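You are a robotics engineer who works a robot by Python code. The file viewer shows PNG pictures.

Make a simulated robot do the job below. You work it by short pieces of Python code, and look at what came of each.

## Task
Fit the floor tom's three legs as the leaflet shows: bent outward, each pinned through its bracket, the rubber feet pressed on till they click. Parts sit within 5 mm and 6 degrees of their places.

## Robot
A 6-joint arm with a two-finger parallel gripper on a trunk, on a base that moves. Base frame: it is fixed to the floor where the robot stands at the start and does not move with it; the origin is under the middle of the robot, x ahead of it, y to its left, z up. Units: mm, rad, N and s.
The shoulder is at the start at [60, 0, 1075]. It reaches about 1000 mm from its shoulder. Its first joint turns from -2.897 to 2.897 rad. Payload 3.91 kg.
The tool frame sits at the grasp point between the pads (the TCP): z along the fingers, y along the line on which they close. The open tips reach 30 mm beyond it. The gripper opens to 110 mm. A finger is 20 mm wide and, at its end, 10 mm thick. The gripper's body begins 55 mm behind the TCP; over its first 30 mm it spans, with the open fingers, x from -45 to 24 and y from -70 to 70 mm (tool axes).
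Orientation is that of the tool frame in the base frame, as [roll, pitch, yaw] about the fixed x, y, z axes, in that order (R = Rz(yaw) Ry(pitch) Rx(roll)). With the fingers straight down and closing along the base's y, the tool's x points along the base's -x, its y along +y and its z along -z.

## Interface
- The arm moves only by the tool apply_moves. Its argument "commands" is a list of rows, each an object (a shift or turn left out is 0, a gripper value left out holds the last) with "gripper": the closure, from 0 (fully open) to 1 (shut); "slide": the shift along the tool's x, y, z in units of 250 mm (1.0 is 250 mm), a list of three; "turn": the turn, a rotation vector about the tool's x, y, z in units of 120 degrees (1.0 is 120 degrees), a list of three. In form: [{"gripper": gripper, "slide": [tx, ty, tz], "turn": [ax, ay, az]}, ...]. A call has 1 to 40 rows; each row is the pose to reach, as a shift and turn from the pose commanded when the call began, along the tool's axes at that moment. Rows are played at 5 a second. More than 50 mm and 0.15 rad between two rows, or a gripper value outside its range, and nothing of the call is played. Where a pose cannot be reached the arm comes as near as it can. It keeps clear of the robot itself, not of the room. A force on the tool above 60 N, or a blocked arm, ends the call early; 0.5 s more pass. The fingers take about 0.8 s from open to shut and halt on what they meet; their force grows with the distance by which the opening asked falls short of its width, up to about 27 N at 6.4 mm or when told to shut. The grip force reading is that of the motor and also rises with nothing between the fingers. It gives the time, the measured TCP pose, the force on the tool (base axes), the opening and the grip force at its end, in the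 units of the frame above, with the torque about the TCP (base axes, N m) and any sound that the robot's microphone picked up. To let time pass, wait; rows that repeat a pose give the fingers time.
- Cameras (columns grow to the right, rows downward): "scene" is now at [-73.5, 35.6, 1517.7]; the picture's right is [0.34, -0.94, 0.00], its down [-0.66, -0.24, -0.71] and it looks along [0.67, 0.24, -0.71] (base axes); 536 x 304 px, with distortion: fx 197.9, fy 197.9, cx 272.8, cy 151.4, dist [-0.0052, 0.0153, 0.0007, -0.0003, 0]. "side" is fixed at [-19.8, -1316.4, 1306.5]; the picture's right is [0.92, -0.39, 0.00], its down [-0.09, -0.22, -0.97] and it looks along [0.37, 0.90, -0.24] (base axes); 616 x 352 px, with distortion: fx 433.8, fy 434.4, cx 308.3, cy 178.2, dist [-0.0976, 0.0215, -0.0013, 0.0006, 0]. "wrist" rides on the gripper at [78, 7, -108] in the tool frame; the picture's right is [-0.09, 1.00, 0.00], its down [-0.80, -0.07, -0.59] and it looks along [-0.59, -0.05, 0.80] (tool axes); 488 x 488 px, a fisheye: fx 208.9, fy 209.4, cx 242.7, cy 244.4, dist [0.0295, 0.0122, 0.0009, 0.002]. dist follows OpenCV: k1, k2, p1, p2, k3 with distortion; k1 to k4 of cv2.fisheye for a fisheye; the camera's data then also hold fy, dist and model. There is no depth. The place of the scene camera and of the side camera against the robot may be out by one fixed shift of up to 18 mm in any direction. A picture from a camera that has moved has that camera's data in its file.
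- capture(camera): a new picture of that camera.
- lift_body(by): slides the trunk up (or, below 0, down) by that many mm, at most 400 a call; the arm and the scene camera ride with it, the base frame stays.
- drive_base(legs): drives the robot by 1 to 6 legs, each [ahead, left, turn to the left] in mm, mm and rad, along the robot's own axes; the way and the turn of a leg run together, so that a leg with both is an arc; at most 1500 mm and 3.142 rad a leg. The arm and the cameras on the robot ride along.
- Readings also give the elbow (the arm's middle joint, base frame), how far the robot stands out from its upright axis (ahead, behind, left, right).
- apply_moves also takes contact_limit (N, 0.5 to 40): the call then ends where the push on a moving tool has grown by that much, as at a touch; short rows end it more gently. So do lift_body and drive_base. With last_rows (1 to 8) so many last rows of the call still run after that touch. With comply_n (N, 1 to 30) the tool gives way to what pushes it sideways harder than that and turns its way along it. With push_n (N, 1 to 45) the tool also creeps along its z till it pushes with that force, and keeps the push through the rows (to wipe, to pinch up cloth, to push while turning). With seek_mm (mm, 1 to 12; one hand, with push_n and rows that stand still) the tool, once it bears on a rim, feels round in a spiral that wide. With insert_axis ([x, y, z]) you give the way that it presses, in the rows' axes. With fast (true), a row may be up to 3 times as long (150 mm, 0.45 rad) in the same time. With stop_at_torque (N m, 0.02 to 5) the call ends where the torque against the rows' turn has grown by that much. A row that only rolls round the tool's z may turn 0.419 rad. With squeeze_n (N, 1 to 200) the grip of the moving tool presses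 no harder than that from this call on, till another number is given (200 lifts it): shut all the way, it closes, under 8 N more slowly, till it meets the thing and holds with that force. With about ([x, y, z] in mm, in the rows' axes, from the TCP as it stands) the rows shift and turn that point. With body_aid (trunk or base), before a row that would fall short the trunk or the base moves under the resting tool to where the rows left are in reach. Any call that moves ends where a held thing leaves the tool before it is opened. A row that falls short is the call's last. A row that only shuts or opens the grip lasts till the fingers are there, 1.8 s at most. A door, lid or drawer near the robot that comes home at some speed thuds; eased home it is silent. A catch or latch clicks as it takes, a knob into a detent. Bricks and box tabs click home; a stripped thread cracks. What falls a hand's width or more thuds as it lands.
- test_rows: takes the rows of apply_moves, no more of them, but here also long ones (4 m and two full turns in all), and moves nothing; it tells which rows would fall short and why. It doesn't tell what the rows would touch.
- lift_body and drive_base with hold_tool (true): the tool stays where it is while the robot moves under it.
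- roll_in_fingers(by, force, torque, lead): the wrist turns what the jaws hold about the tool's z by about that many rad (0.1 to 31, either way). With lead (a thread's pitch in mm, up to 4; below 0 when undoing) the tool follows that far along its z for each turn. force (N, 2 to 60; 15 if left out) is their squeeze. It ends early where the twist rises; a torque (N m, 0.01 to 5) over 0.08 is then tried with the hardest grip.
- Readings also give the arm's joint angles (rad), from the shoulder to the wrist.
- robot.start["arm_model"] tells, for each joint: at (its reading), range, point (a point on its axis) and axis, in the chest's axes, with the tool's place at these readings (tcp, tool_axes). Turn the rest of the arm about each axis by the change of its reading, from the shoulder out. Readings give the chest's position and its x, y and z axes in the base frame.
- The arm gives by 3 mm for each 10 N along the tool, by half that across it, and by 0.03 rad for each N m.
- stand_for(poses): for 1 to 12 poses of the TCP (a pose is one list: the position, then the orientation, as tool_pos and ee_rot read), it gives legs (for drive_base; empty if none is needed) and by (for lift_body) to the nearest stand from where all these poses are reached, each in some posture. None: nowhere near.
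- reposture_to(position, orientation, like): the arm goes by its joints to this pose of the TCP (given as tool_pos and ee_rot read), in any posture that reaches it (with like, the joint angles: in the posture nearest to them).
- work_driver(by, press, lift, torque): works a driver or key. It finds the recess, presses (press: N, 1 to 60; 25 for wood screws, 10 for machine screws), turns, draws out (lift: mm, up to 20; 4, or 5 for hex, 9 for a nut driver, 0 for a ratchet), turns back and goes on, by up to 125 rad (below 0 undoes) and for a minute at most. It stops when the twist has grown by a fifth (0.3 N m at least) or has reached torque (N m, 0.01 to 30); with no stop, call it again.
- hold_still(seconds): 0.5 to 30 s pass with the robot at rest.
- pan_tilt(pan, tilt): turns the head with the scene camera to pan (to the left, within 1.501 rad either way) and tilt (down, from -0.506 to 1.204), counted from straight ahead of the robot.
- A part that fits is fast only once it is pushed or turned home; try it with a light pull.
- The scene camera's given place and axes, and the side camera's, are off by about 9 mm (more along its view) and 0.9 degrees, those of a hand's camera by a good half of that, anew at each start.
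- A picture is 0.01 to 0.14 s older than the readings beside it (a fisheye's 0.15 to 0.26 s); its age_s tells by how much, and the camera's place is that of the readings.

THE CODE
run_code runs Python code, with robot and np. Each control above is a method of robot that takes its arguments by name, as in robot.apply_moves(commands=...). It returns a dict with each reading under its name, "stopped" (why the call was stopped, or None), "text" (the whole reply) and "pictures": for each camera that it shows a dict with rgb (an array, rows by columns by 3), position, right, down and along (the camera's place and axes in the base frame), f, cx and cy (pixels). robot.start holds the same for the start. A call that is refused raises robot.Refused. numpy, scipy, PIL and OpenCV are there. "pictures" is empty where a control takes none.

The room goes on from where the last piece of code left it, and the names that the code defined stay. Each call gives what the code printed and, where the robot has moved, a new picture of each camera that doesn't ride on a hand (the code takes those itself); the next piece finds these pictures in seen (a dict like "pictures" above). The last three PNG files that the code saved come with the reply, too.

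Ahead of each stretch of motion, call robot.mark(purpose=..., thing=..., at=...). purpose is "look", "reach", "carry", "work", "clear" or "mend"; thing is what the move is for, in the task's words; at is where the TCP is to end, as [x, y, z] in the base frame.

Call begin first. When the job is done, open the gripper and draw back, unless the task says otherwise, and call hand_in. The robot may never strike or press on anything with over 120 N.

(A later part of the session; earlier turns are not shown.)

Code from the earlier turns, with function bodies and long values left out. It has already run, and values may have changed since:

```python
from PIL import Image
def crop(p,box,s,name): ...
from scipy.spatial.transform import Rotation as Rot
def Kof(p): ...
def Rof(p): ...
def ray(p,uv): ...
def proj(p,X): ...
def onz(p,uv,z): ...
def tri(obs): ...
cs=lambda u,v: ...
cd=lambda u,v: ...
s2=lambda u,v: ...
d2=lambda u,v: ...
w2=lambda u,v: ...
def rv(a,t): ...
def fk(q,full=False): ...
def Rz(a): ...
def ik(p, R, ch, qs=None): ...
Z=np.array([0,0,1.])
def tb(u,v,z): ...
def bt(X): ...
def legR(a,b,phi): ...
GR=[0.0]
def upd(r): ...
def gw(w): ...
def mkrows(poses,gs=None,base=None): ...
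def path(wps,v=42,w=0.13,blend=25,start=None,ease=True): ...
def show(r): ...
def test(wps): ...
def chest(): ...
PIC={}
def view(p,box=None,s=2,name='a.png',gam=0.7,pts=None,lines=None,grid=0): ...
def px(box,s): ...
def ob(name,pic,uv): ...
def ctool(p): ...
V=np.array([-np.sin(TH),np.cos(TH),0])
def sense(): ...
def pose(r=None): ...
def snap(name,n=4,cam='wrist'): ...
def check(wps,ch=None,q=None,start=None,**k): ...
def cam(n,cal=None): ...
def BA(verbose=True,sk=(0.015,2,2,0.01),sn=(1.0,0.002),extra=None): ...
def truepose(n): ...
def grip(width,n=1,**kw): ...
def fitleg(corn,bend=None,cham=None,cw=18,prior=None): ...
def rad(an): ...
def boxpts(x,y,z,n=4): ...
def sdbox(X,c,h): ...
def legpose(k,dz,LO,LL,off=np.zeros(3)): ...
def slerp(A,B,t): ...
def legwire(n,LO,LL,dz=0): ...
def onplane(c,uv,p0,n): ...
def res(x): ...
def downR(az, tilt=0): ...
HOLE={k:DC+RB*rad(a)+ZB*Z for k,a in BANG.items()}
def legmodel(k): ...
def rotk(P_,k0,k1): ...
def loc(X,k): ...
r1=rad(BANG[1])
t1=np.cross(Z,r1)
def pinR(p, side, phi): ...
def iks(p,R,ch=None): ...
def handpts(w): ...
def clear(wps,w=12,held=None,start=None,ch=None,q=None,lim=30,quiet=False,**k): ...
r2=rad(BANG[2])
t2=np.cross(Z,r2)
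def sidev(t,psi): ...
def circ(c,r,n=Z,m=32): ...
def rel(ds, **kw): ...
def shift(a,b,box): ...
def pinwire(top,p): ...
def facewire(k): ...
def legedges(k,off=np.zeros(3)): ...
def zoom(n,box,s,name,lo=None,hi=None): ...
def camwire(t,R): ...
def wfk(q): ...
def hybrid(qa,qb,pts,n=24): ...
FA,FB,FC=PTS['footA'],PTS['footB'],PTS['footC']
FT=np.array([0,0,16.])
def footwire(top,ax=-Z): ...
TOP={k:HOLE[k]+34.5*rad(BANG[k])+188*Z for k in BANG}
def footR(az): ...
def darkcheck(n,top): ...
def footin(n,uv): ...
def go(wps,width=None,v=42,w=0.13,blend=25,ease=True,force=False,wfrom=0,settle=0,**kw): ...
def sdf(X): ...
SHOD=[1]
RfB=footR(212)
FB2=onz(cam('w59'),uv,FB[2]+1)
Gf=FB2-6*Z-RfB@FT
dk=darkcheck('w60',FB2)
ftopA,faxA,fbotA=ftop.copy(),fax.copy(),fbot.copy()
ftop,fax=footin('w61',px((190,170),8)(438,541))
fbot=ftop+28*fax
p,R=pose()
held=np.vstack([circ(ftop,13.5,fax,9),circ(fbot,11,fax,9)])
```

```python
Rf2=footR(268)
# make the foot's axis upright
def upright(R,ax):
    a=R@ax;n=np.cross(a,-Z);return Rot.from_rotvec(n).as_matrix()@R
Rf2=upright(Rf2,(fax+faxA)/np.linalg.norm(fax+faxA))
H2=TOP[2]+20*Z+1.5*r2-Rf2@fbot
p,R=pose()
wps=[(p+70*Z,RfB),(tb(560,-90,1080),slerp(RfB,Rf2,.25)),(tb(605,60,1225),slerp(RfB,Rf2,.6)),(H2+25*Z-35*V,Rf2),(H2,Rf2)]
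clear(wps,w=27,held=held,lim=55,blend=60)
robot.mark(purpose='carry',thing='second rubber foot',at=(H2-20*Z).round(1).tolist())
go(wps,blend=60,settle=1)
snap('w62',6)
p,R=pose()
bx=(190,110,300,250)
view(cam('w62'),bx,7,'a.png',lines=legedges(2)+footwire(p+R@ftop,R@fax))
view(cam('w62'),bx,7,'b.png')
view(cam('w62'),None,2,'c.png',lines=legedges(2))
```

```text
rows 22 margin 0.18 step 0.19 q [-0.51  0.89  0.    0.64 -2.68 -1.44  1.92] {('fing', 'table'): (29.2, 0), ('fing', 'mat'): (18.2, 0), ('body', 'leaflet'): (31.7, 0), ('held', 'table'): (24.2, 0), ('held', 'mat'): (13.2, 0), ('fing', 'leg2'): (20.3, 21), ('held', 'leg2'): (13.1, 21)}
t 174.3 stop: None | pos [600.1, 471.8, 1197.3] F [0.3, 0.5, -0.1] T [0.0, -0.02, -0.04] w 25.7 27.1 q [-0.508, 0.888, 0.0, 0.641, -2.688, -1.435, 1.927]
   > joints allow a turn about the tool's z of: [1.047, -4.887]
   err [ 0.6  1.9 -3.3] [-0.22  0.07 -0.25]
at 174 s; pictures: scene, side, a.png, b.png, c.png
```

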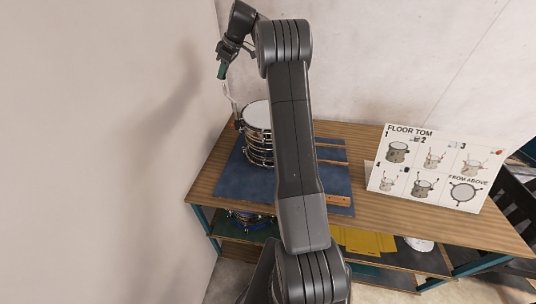

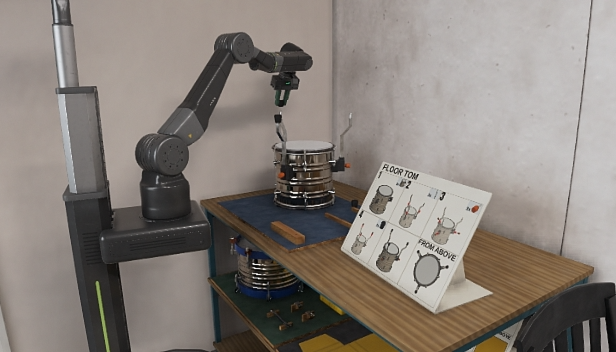

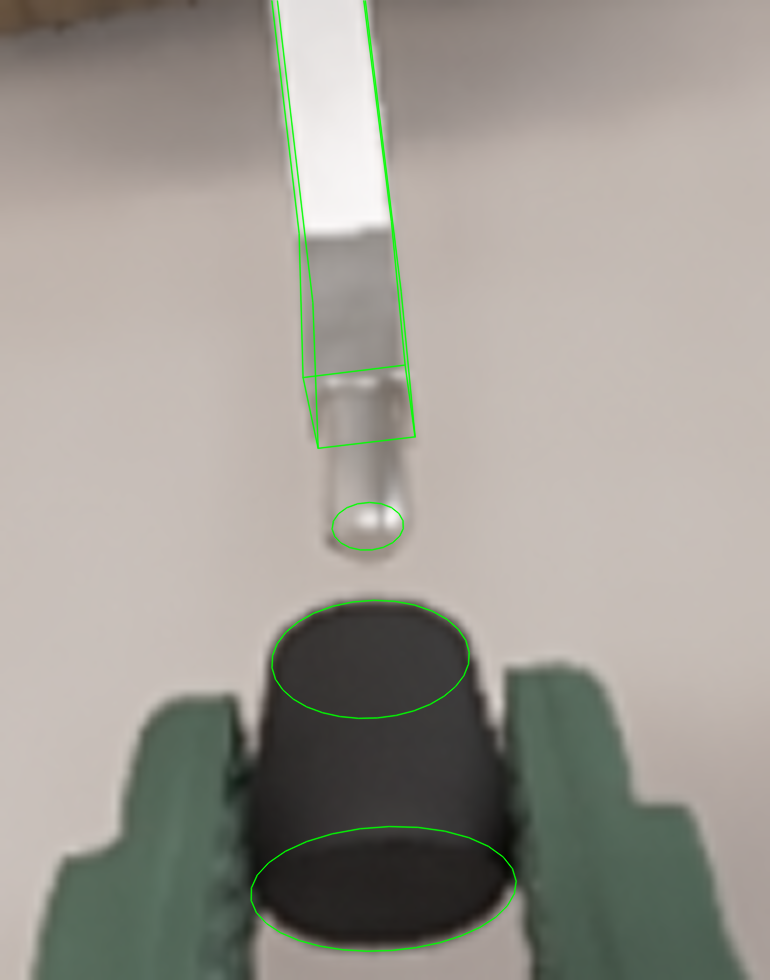

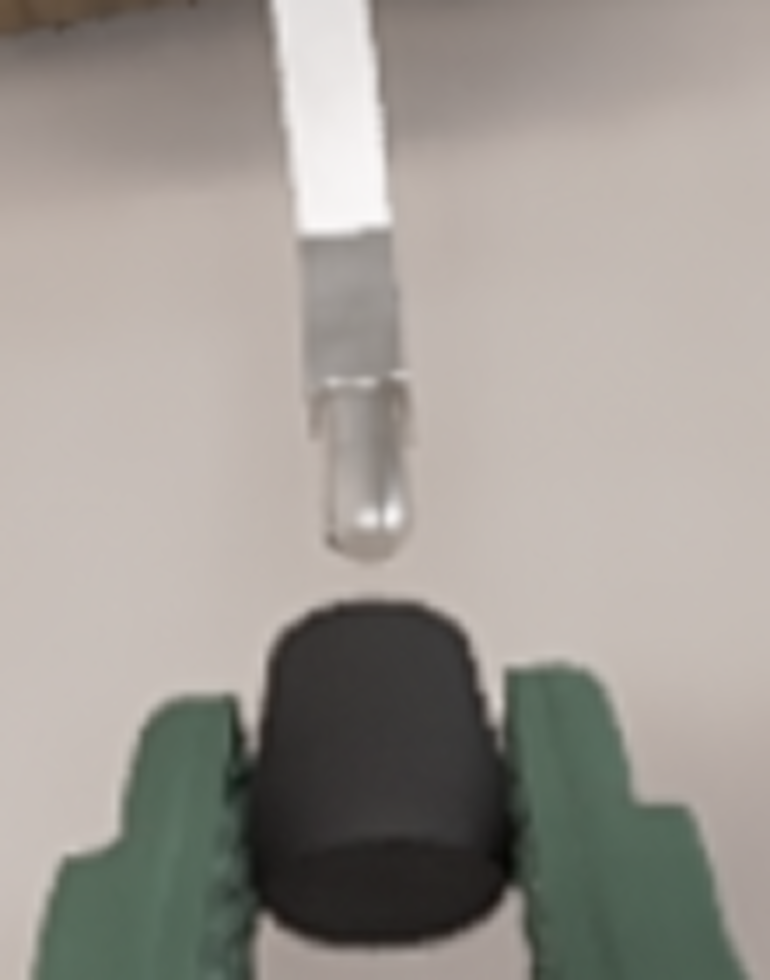

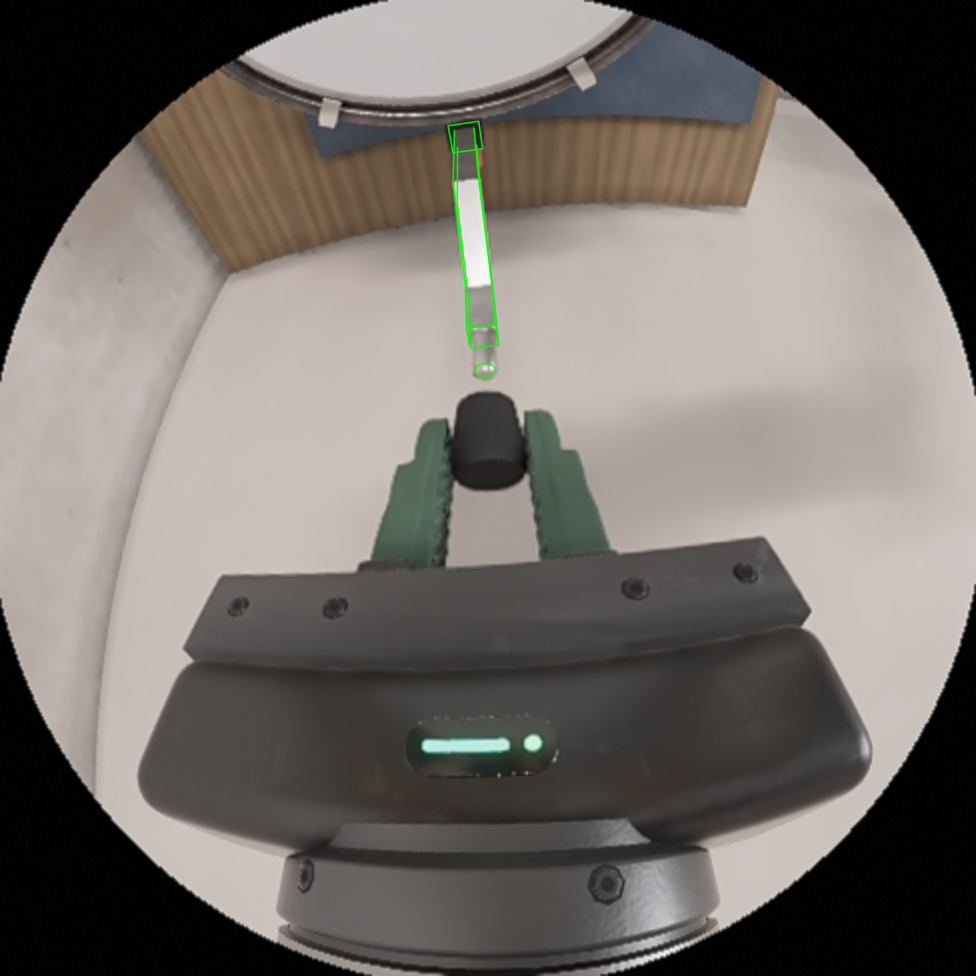

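```python
f=px(bx,7);c=cam('w62');p,R=pose()
print('foot bottom',loc(p+R@fbot,2),'axis',(R@fax).round(3))
print('shoulder near edge',loc(onz(c,f(357,380),HOLE[2][2]+168.5),2),'stub top',loc(onz(c,f(370,531),HOLE[2][2]+188),2),'bend',loc(onz(c,f(346,234),HOLE[2][2]+141.5),2))
ims=[]
for n in ('w53','w54','w55','w56','w57','w58'):
    t,Rr=PIC[n]['tool'];print(n,PIC[n]['S']['t'],PIC[n]['S']['grip_width'],loc(t+Rr@fbotA,1),PIC[n]['S']['wrist_force'], 'viewdir', np.round([-Rr[:,0]@r1,-Rr[:,0]@t1],2))
    view(cam(n),(205,130,285,250),5,'t.png',lines=legedges(1)+footwire(t+Rr@ftopA,Rr@faxA));ims.append(np.array(Image.open('t.png')))
Image.fromarray(np.vstack([np.hstack(ims[:3]),np.hstack(ims[3:])])).save('t.png')
```

```text
foot bottom [ 37.6  -0.8 204.7] axis [-0.002 -0.006 -1.   ]
shoulder near edge [ 30.1   0.2 168.5] stub top [ 35.3   0.2 188. ] bend [ 28.6   0.1 141.5]
w53 148.6 26.4 [ 148.8  143.2 -176.3] [1.6, -0.4, 2.6] viewdir [-0.57 -0.68]
w54 152.5 26.4 [ 34.4  -2.4 206.6] [0.6, -0.8, 0.1] viewdir [-0.56 -0.68]
w55 154.7 26.4 [ 36.4   0.4 188.1] [-0.3, -0.4, 1.3] viewdir [-0.56 -0.68]
w56 156.5 26.4 [ 34.2  -1.6 186.9] [0.9, 0.6, 1.1] viewdir [-0.56 -0.68]
w57 159.6 26.4 [ 37.1  -2.6 171.4] [-0.7, -0.8, 1.5] viewdir [-0.56 -0.68]
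w58 161.2 26.4 [ 35.9  -2.7 172.9] [0.3, 0.6, -3.7] viewdir [-0.56 -0.68]
at 174 s; pictures: t.png
```

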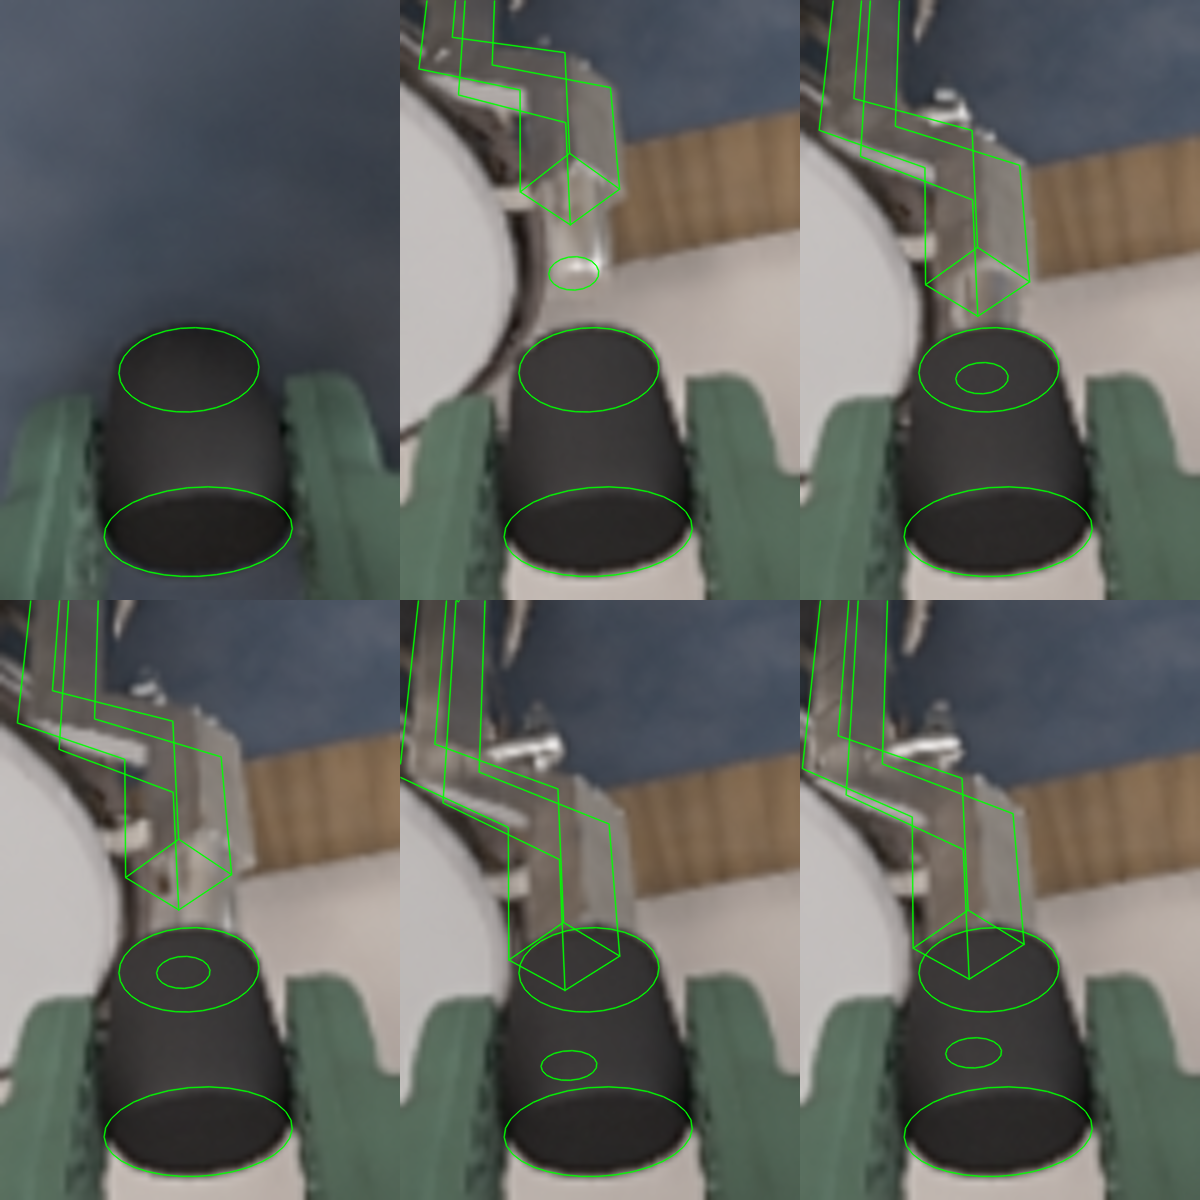

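```python
p,R=pose()
tgt=HOLE[2]+36.2*r2+0.2*t2+191*Z
d=tgt-(p+R@fbot);print(d)
rel([d*0.5,d*0.9,d,d])
snap('w63',6);p,R=pose()
print('foot bottom',loc(p+R@fbot,2),'axis',(R@fax).round(3))
bx=(205,130,285,250)
view(cam('w63'),bx,8,'a.png',lines=legedges(2)+footwire(p+R@ftop,R@fax))
view(cam('w63'),bx,8,'b.png',gam=1)
```

```text
[ -0.803  -1.579 -13.698]
t 175.2 stop: None | pos [598.4, 469.8, 1182.9] F [0.1, -0.2, -0.1] T [0.01, 0.0, 0.0] w 25.7 26.6 q [-0.508, 0.885, 0.0, 0.686, -2.684, -1.396, 1.906]
   > joints allow a turn about the tool's z of: [1.047, -4.887]
foot bottom [ 36.6  -0.5 190.8] axis [-0.001 -0.006 -1.   ]
at 175 s; pictures: scene, side, a.png, b.png
```

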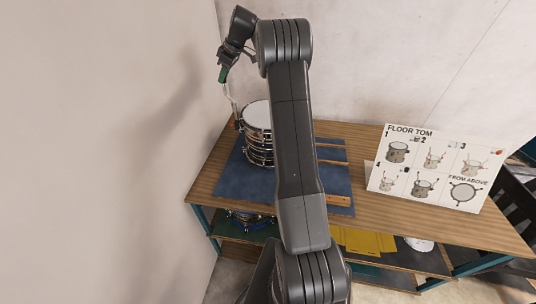

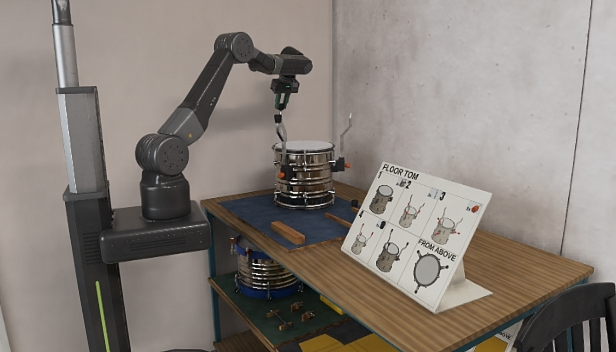

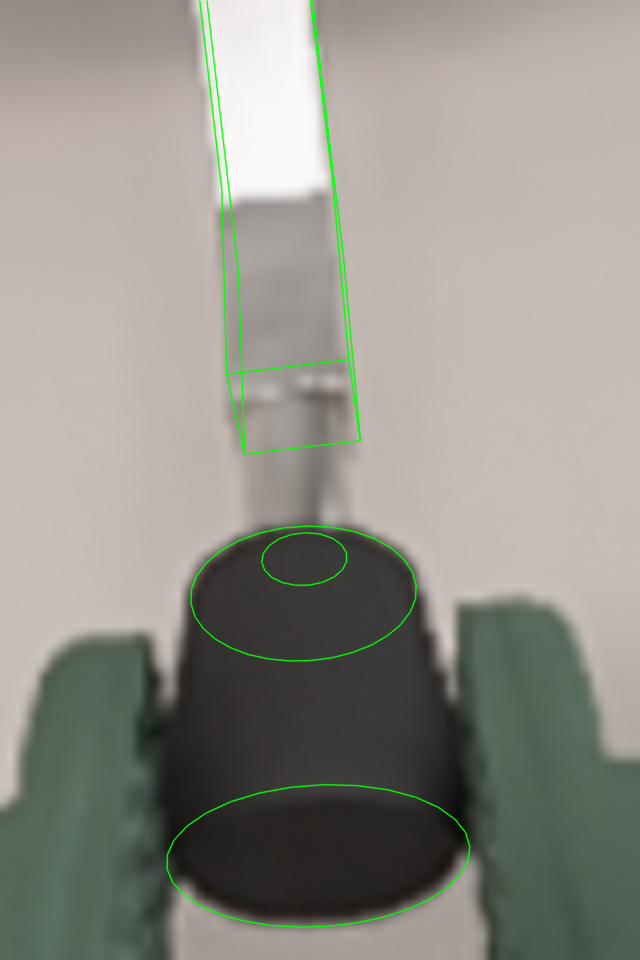

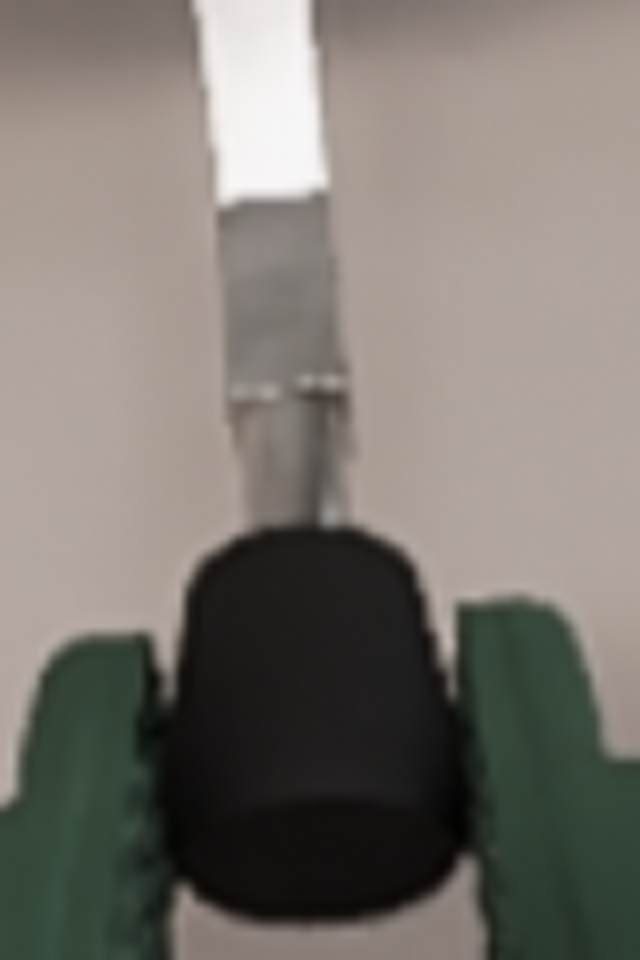

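```python
f=px(bx,8);c=cam('w63')
print('shoulder near edge',loc(onz(c,f(288,386),HOLE[2][2]+168.5),2),'bend',loc(onz(c,f(273,201),HOLE[2][2]+141.5),2))
p,R=pose()
robot.mark(purpose='work',thing='second rubber foot',at=(p-20*Z).round(1).tolist())
zs=[1.5,3,4.5,6,8,10.5,13,15.5,17.5,19,20.5,22,23.5]
r=rel([-z*Z+min(1,z/10)*0.8*r2 for z in zs],contact_limit=8)
snap('w64',6);p,R=pose()
print('foot bottom',loc(p+R@fbot,2),'axis',(R@fax).round(3))
view(cam('w64'),bx,8,'a.png',lines=legedges(2)+footwire(p+R@ftop,R@fax))
view(cam('w64'),bx,8,'b.png',gam=1)
```

```text
shoulder near edge [ 31.3  -0.3 168.5] bend [ 29.9  -0.6 141.5]
t 178.5 stop: stopped in row 13: the force on the tool changed by as much as was asked; the commanded pose now lies on the row's line, as far along as the tool got | pos [597.0, 468.7, 1165.4] F [0.3, 0.9, 1.4] T [0.04, 0.05, -0.02] w 25.7 27.2 q [-0.508, 0.887, 0.0, 0.733, -2.676, -1.349, 1.88]
   > joints allow a turn about the tool's z of: [1.047, -4.887]
   > heard: snap
   > stopped in row 13: the force on the tool changed by as much as was asked; the commanded pose now lies on the row's line, as far along as the tool got
foot bottom [ 37.4   0.5 172.9] axis [ 0.003 -0.002 -1.   ]
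at 178 s; pictures: scene, side, a.png, b.png
```

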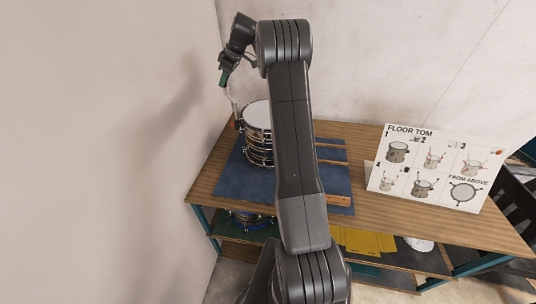

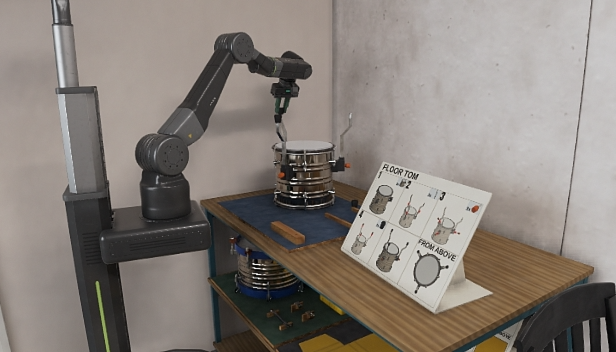

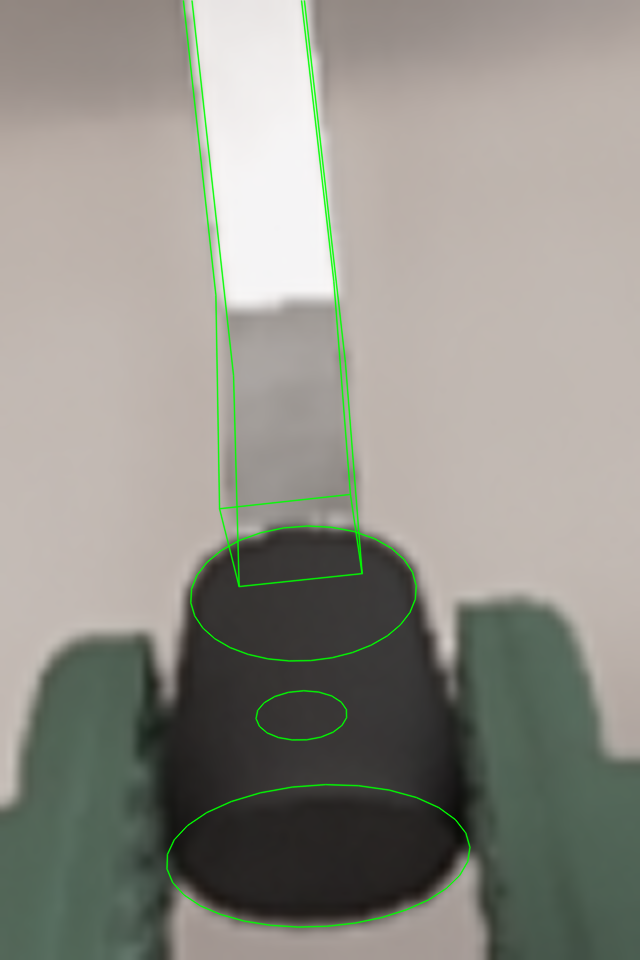

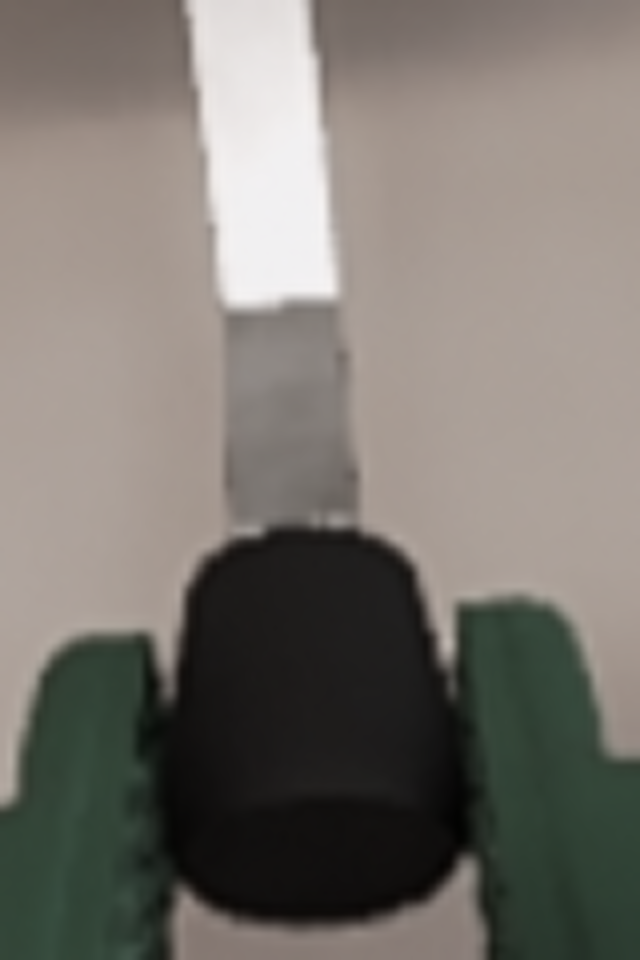

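```python
r=rel([-2*Z,-4*Z,-4*Z]);p,R=pose();print('foot bottom',loc(p+R@fbot,2))
r=rel([3*Z,5.5*Z,7*Z,7*Z]);snap('w65',6);p,R=pose();print('foot bottom',loc(p+R@fbot,2))
view(cam('w65'),bx,8,'b.png',gam=1)
view(cam('w65'),None,2,'c.png')
```

```text
t 179.1 stop: None | pos [598.9, 471.0, 1165.8] F [0.0, 1.6, 8.6] T [0.02, -0.02, -0.02] w 25.7 26.8 q [-0.508, 0.892, 0.0, 0.726, -2.676, -1.353, 1.883]
   > joints allow a turn about the tool's z of: [1.047, -4.887]
foot bottom [ 37.4   0.8 172.6]
t 180.0 stop: None | pos [598.9, 470.7, 1166.8] F [0.3, -0.7, -4.5] T [-0.04, -0.13, 0.03] w 25.7 26.8 q [-0.51, 0.89, 0.0, 0.721, -2.683, -1.361, 1.888]
   > joints allow a turn about the tool's z of: [1.047, -4.887]
foot bottom [ 38.1   0.4 173.3]
at 180 s; pictures: scene, side, b.png, c.png
```

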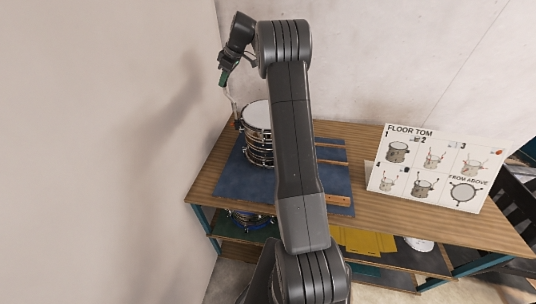

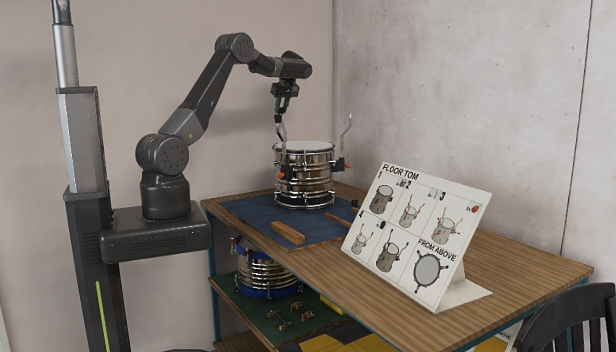

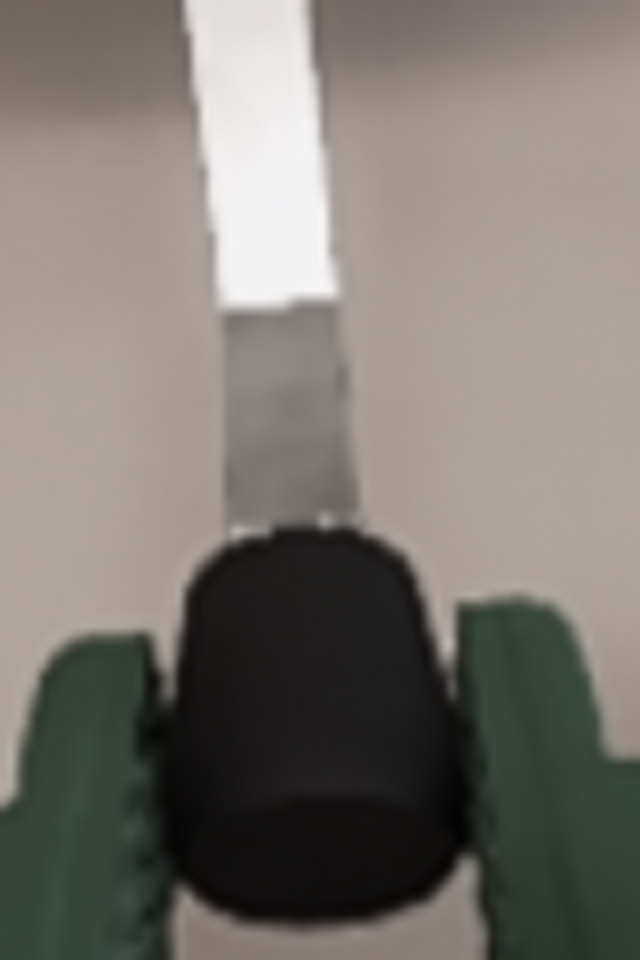

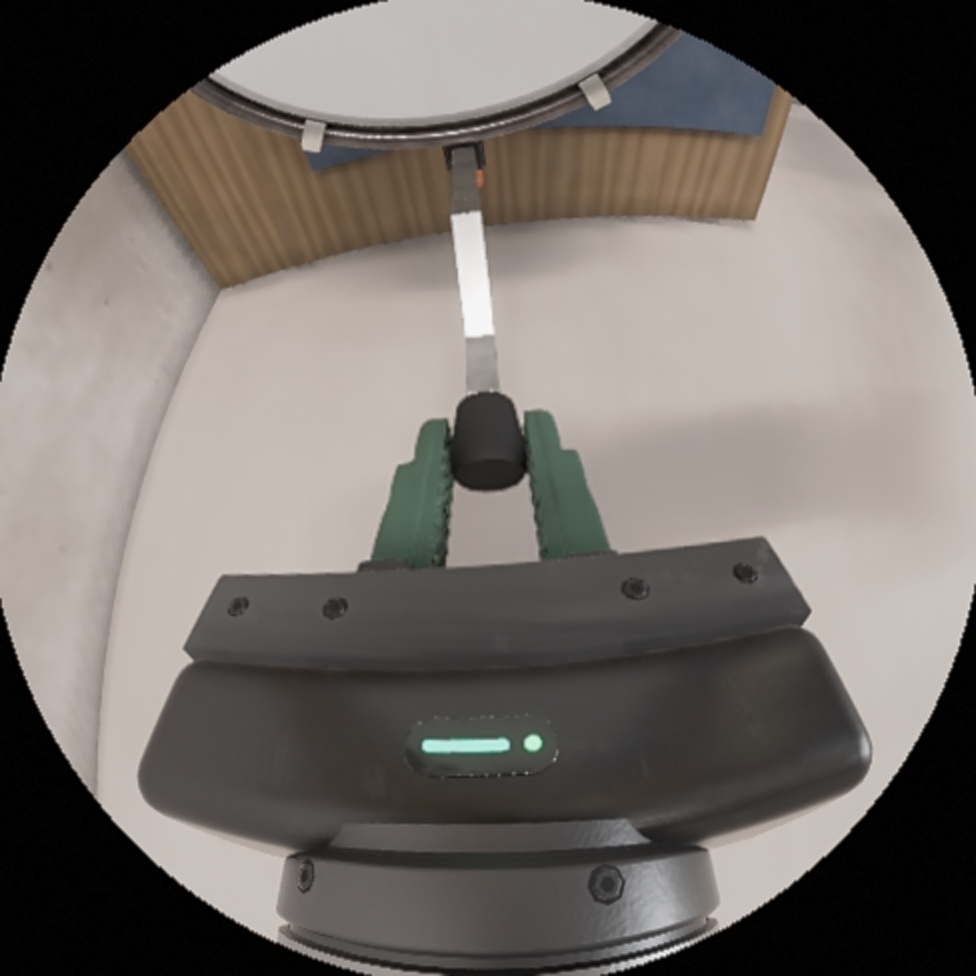

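```python
SHOD.append(2) if 2 not in SHOD else None
snap('d13',6,cam='side');snap('s8',6,cam='scene')
view(cam('d13'),(260,100,400,240),6,'a.png',lines=footwire(FC))
p,R=pose()
for az in (225,235,250,265,280):
    RfC=footR(az);Gc=FC+1*Z-6*Z-RfC@FT;Hc=Gc+28*Z
    print(az,bt(Gc),iks(Gc,RfC))
    wps=[(p-55*R[:,2]+10*Z,R),(tb(680,120,1210),slerp(R,RfC,.5)),(tb(735,-50,1060),RfC),(Hc+50*Z-35*V,RfC),(Hc,RfC),(Gc,RfC)]
    clear(wps,w=44,lim=45,blend=60)
```

```text
225 [788.153   0.665 817.745] [(array([-0.01,  1.28,  0.  ,  1.02, -2.46, -0.65,  1.68]), 0.4), (array([-0.17,  1.26,  0.  ,  0.86,  0.52,  0.74, -1.12]), 0.8)]
rows 20 margin 0.18 step 0.09 q [-0.01  1.28  0.    1.02 -2.46 -0.65  1.68] {('fing', 'leg2'): (14.3, 0), ('fing', 'foot2'): (5.6, 0), ('body', 'drum'): (22.7, 19), ('fing', 'table'): (16.6, 19), ('fing', 'mat'): (5.6, 19)}
235 [789.156  -0.177 817.745] [(array([ 0.01,  1.31,  0.  ,  0.95, -2.49, -0.78,  1.55]), 0.37), (array([-0.15,  1.28,  0.  ,  0.79,  0.54,  0.86, -1.3 ]), 0.75)]
rows 20 margin 0.18 step 0.08 q [ 0.01  1.31  0.    0.95 -2.49 -0.78  1.55] {('fing', 'leg2'): (14.3, 0), ('fing', 'foot2'): (5.6, 0), ('body', 'drum'): (29.8, 19), ('fing', 'table'): (16.6, 19), ('fing', 'mat'): (5.6, 19)}
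250 [790.896  -1.082 817.745] [(array([ 0.02,  1.36,  0.  ,  0.81, -2.55, -0.98,  1.38]), 0.31), (array([-0.13,  1.33,  0.  ,  0.66,  0.54,  1.05, -1.51]), 0.63)]
rows 20 margin 0.18 step 0.08 q [ 0.02  1.36  0.    0.81 -2.55 -0.98  1.38] {('fing', 'leg2'): (14.3, 0), ('fing', 'foot2'): (5.6, 0), ('fing', 'table'): (16.6, 19), ('fing', 'mat'): (5.6, 19), ('body', 'drum'): (44.3, 19)}
265 [792.81   -1.506 817.745] [(array([ 0.03,  1.43,  0.  ,  0.64, -2.61, -1.18,  1.23]), 0.25), (array([-0.13,  1.4 ,  0.  ,  0.52,  0.52,  1.25, -1.7 ]), 0.48)]
rows 20 margin 0.18 step 0.08 q [ 0.03  1.43  0.    0.64 -2.61 -1.18  1.23] {('fing', 'leg2'): (14.3, 0), ('fing', 'foot2'): (5.6, 0), ('fing', 'table'): (16.6, 19), ('fing', 'mat'): (5.6, 19)}
280 [794.769  -1.421 817.745] [(array([ 0.02,  1.51,  0.  ,  0.44, -2.68, -1.4 ,  1.08]), 0.18), (array([-0.13,  1.48,  0.  ,  0.34,  0.48,  1.45, -1.87]), 0.31)]
rows 20 margin 0.16 step 0.09 q [ 0.02  1.51  0.    0.44 -2.68 -1.4   1.08] {('fing', 'leg2'): (14.3, 0), ('fing', 'foot2'): (5.6, 0), ('fing', 'table'): (16.6, 19), ('fing', 'mat'): (5.6, 19)}
at 180 s; pictures: a.png
```

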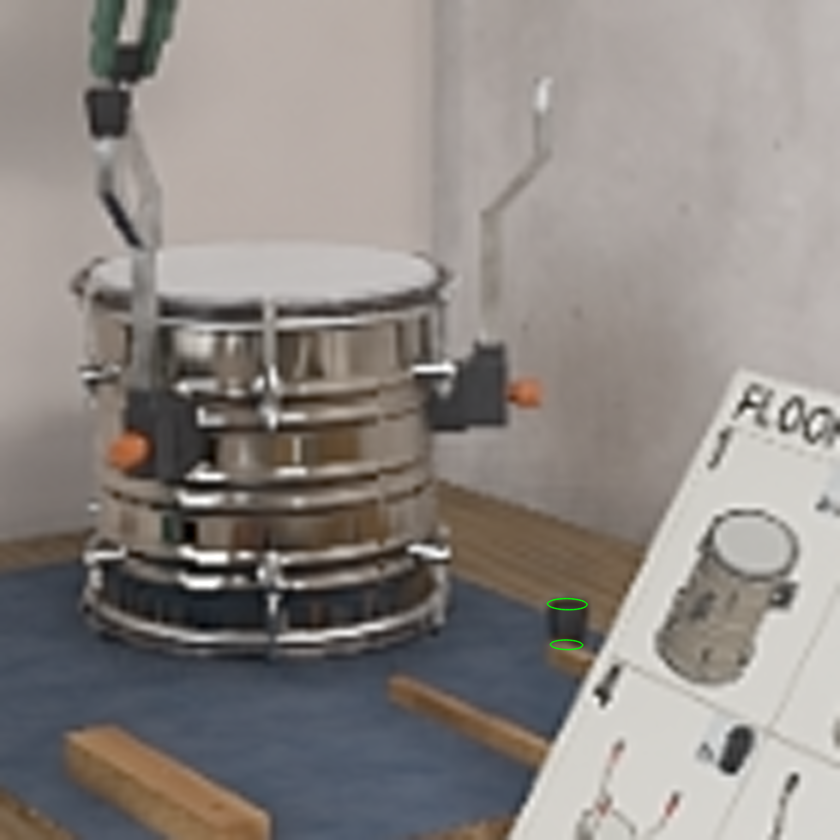

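```python
print([ (k,PIC[k]['S']['t']) for k in PIC if k[0]=='s' and 'S' in PIC[k]])
bx2=(270,110,360,180)
view(cam('s7'),bx2,10,'a.png',lines=footwire(FC))
# wrist pictures that saw foot C from near
for k in PIC:
    if k[0]=='w':
        try:
            c=cam(k);uv=np.array(proj(c,FC)).ravel();d=np.linalg.norm(FC-c['position'])
            if d<420 and 30<uv[0]<460 and 10<uv[1]<270: print(k,uv.round(),round(d))
        except Exception as e: pass
```

```text
[('s3', 91.7), ('s4', 142.8), ('s5', 142.8), ('s6', 154.7), ('s7', 156.5), ('s8', 180.0)]
w2 [280. 263.] 345
at 180 s; pictures: a.png
```

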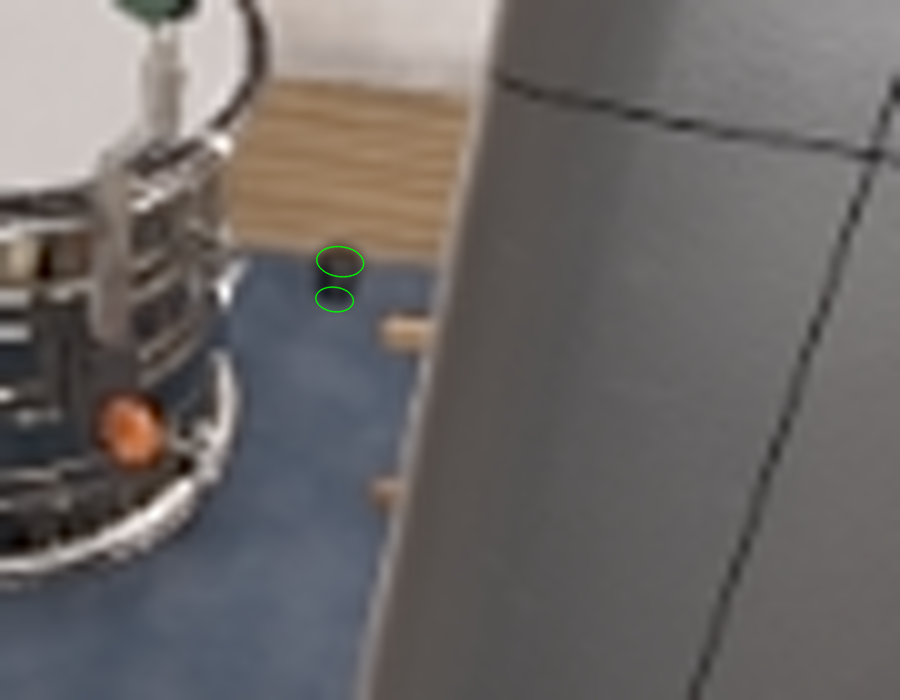

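```python
print('bar end',bt(onz(cam('s7'),px(bx2,10)(380,322),794)))
p,R=pose()
robot.mark(purpose='clear',thing='second rubber foot',at=(p-55*R[:,2]).round(1).tolist())
GR[0]=gw(44)
sl=(R.T@(-2.5*Z)/250).tolist()
r=upd(robot.apply_moves(commands=[dict(slide=sl,gripper=1.0),dict(slide=sl,gripper=GR[0])]));sense();show(r)
assert r['grip_width']>38
p,R=pose()
RfC=footR(255);Gc=FC+0.5*Z-6*Z-RfC@FT;Hc=Gc+34*Z-8*V
wps=[(p-55*R[:,2]+10*Z,R),(tb(680,120,1210),slerp(R,RfC,.5)),(tb(740,-55,1060),RfC),(Hc+50*Z-30*V,RfC),(Hc,RfC)]
clear(wps,w=44,lim=55,blend=60)
robot.mark(purpose='reach',thing='third rubber foot',at=Gc.round(1).tolist())
go(wps,blend=60,settle=1)
snap('w66',6)
bx=(205,130,285,230)
view(cam('w66'),bx,9,'a.png',lines=footwire(FC+0.5*Z))
view(cam('w66'),None,2,'c.png',lines=footwire(FC))
```

```text
bar end [762.894 -19.362 794.   ]
t 180.7 stop: None | pos [598.0, 469.2, 1167.5] F [1.0, -0.6, -0.3] T [0.02, -0.02, -0.02] w 43.7 0.0 q [-0.51, 0.89, 0.0, 0.724, -2.683, -1.36, 1.888]
   > joints allow a turn about the tool's z of: [1.047, -4.887]
rows 20 margin 0.18 step 0.07 q [ 0.04  1.33  0.    0.76 -2.58 -1.09  1.35] {('fing', 'leg2'): (13.8, 0), ('fing', 'foot2'): (5.8, 0), ('fing', 'mat'): (39.1, 19), ('fing', 'table'): (50.1, 19)}
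t 185.8 stop: None | pos [781.8, 127.0, 847.4] F [-0.4, 0.5, 0.0] T [0.0, -0.01, -0.02] w 43.7 0.0 q [0.035, 1.333, 0.0, 0.764, -2.583, -1.086, 1.349]
   > joints allow a turn about the tool's z of: [1.571, -4.363]
   err [-1.4  1.1 -3. ] [0.09 0.14 0.16]
at 186 s; pictures: scene, side, a.png, c.png
```

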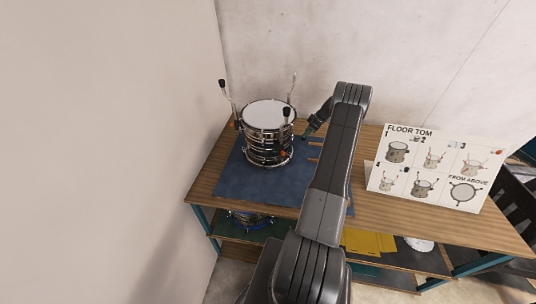

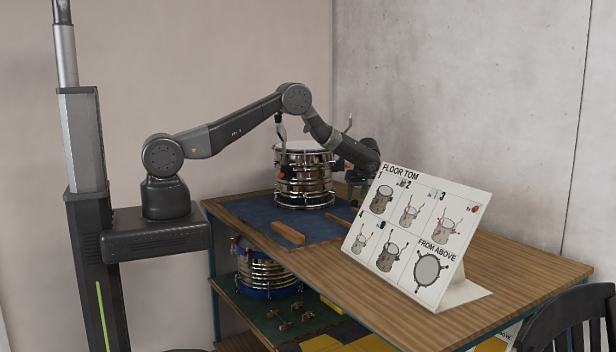

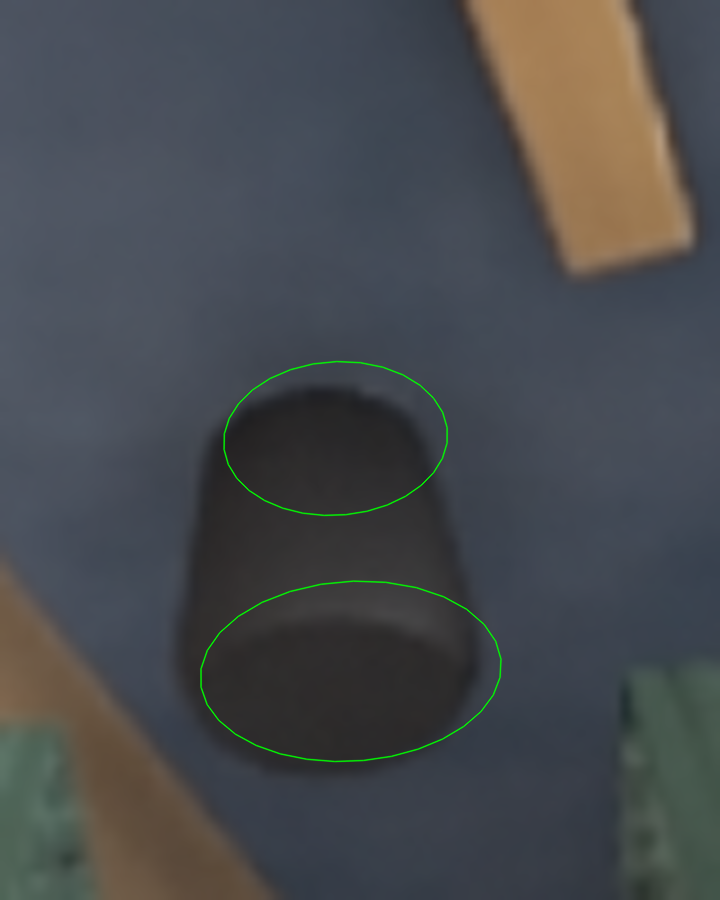

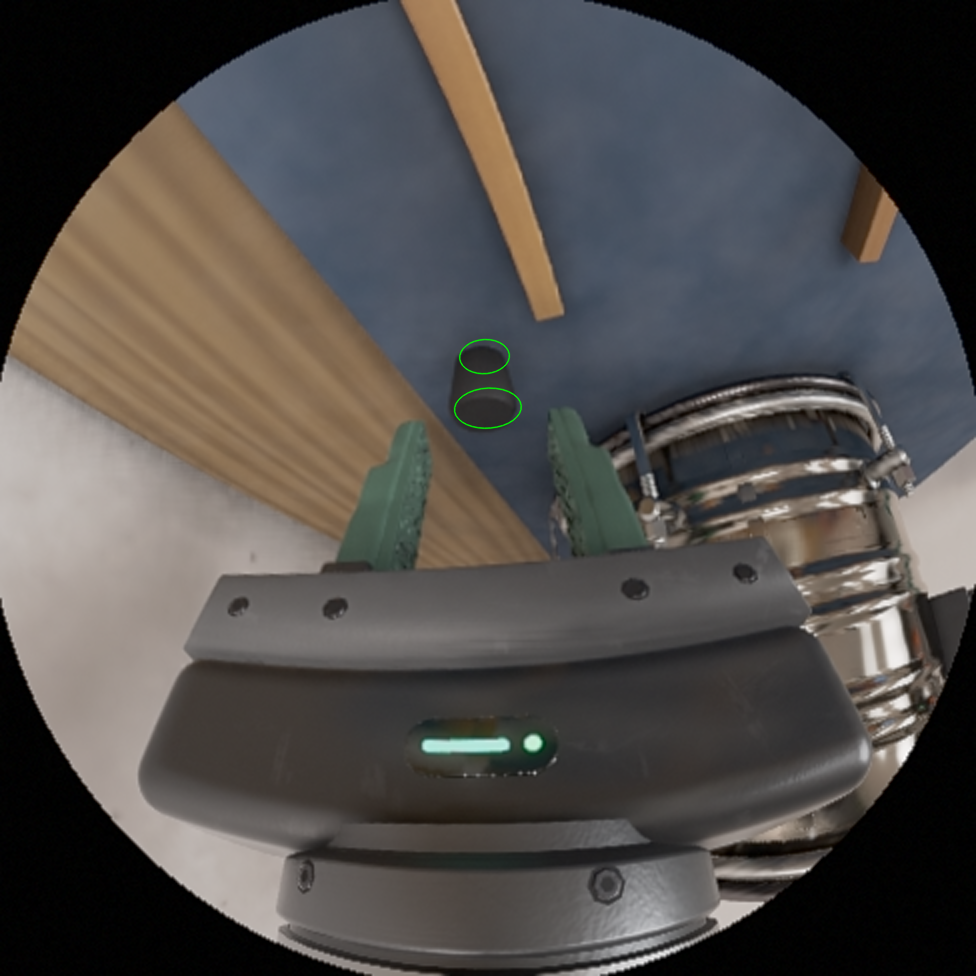

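```python
f=px(bx,9);c=cam('w66')
FC2=onz(c,f(328,697),FC[2]+0.5);print(FC2-FC)
bar=[onz(c,f(*q),794) for q in ((570,275),(695,245),(470,0),(630,0))];print([bt(b).round(1) for b in bar])
Gc=FC2-5*Z-RfC@FT
W=Gc+handpts(44)['fing']@RfC.T
B=np.vstack([np.linspace(bar[0],bar[2],20),np.linspace(bar[1],bar[3],20),np.linspace(bar[0],bar[1],8)])
dm=np.linalg.norm(W[:,None]-B[None],axis=2).min();print('finger-bar',dm)
clear([(Gc,RfC)],w=44,lim=70,v=15)
assert dm>6
go([(Gc,RfC)],v=15)
snap('w67',2);dk=darkcheck('w67',FC2);print('dark',dk)
bx=(190,170,300,280)
if dk>0.75:
    grip(0,2)
    snap('w68',4)
    view(cam('w68'),bx,8,'a.png',lines=footwire(FC2))
    view(cam('w68'),bx,8,'b.png')
else:
    view(cam('w67'),bx,8,'a.png',lines=footwire(FC2))
```

```text
[2.444 2.486 0.5  ]
[array([765.9, -18. , 794. ]), array([755.8, -17.8, 794. ]), array([765.7, -45.4, 794. ]), array([755.4, -41.8, 794. ])]
finger-bar 24.818467575339024
rows 5 margin 0.28 step 0.02 q [ 0.02  1.39  0.    0.74 -2.57 -1.05  1.34] {('fing', 'drum'): (53.6, 4), ('fing', 'table'): (17.1, 4), ('fing', 'mat'): (6.1, 4), ('body', 'drum'): (48.9, 4)}
t 187.1 stop: None | pos [784.6, 135.8, 819.3] F [0.7, -0.5, 0.2] T [0.02, -0.04, 0.0] w 43.7 0.1 q [0.023, 1.389, 0.0, 0.731, -2.574, -1.061, 1.346]
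   > joints allow a turn about the tool's z of: [1.571, -4.363]
   err [ 1.3 -1.1  0.7] [-0.01  0.18  0.12]
dark 0.90625
t 188.3 stop: None | pos [784.1, 135.4, 819.8] F [0.7, -1.0, 3.5] T [-0.03, -0.05, -0.02] w 25.9 26.9 q [0.023, 1.386, 0.0, 0.74, -2.567, -1.052, 1.337]
   > mean force: [0.04, 0.01, 1.17]
   > joints allow a turn about the tool's z of: [1.571, -4.363]
at 188 s; pictures: scene, side, a.png, b.png
```

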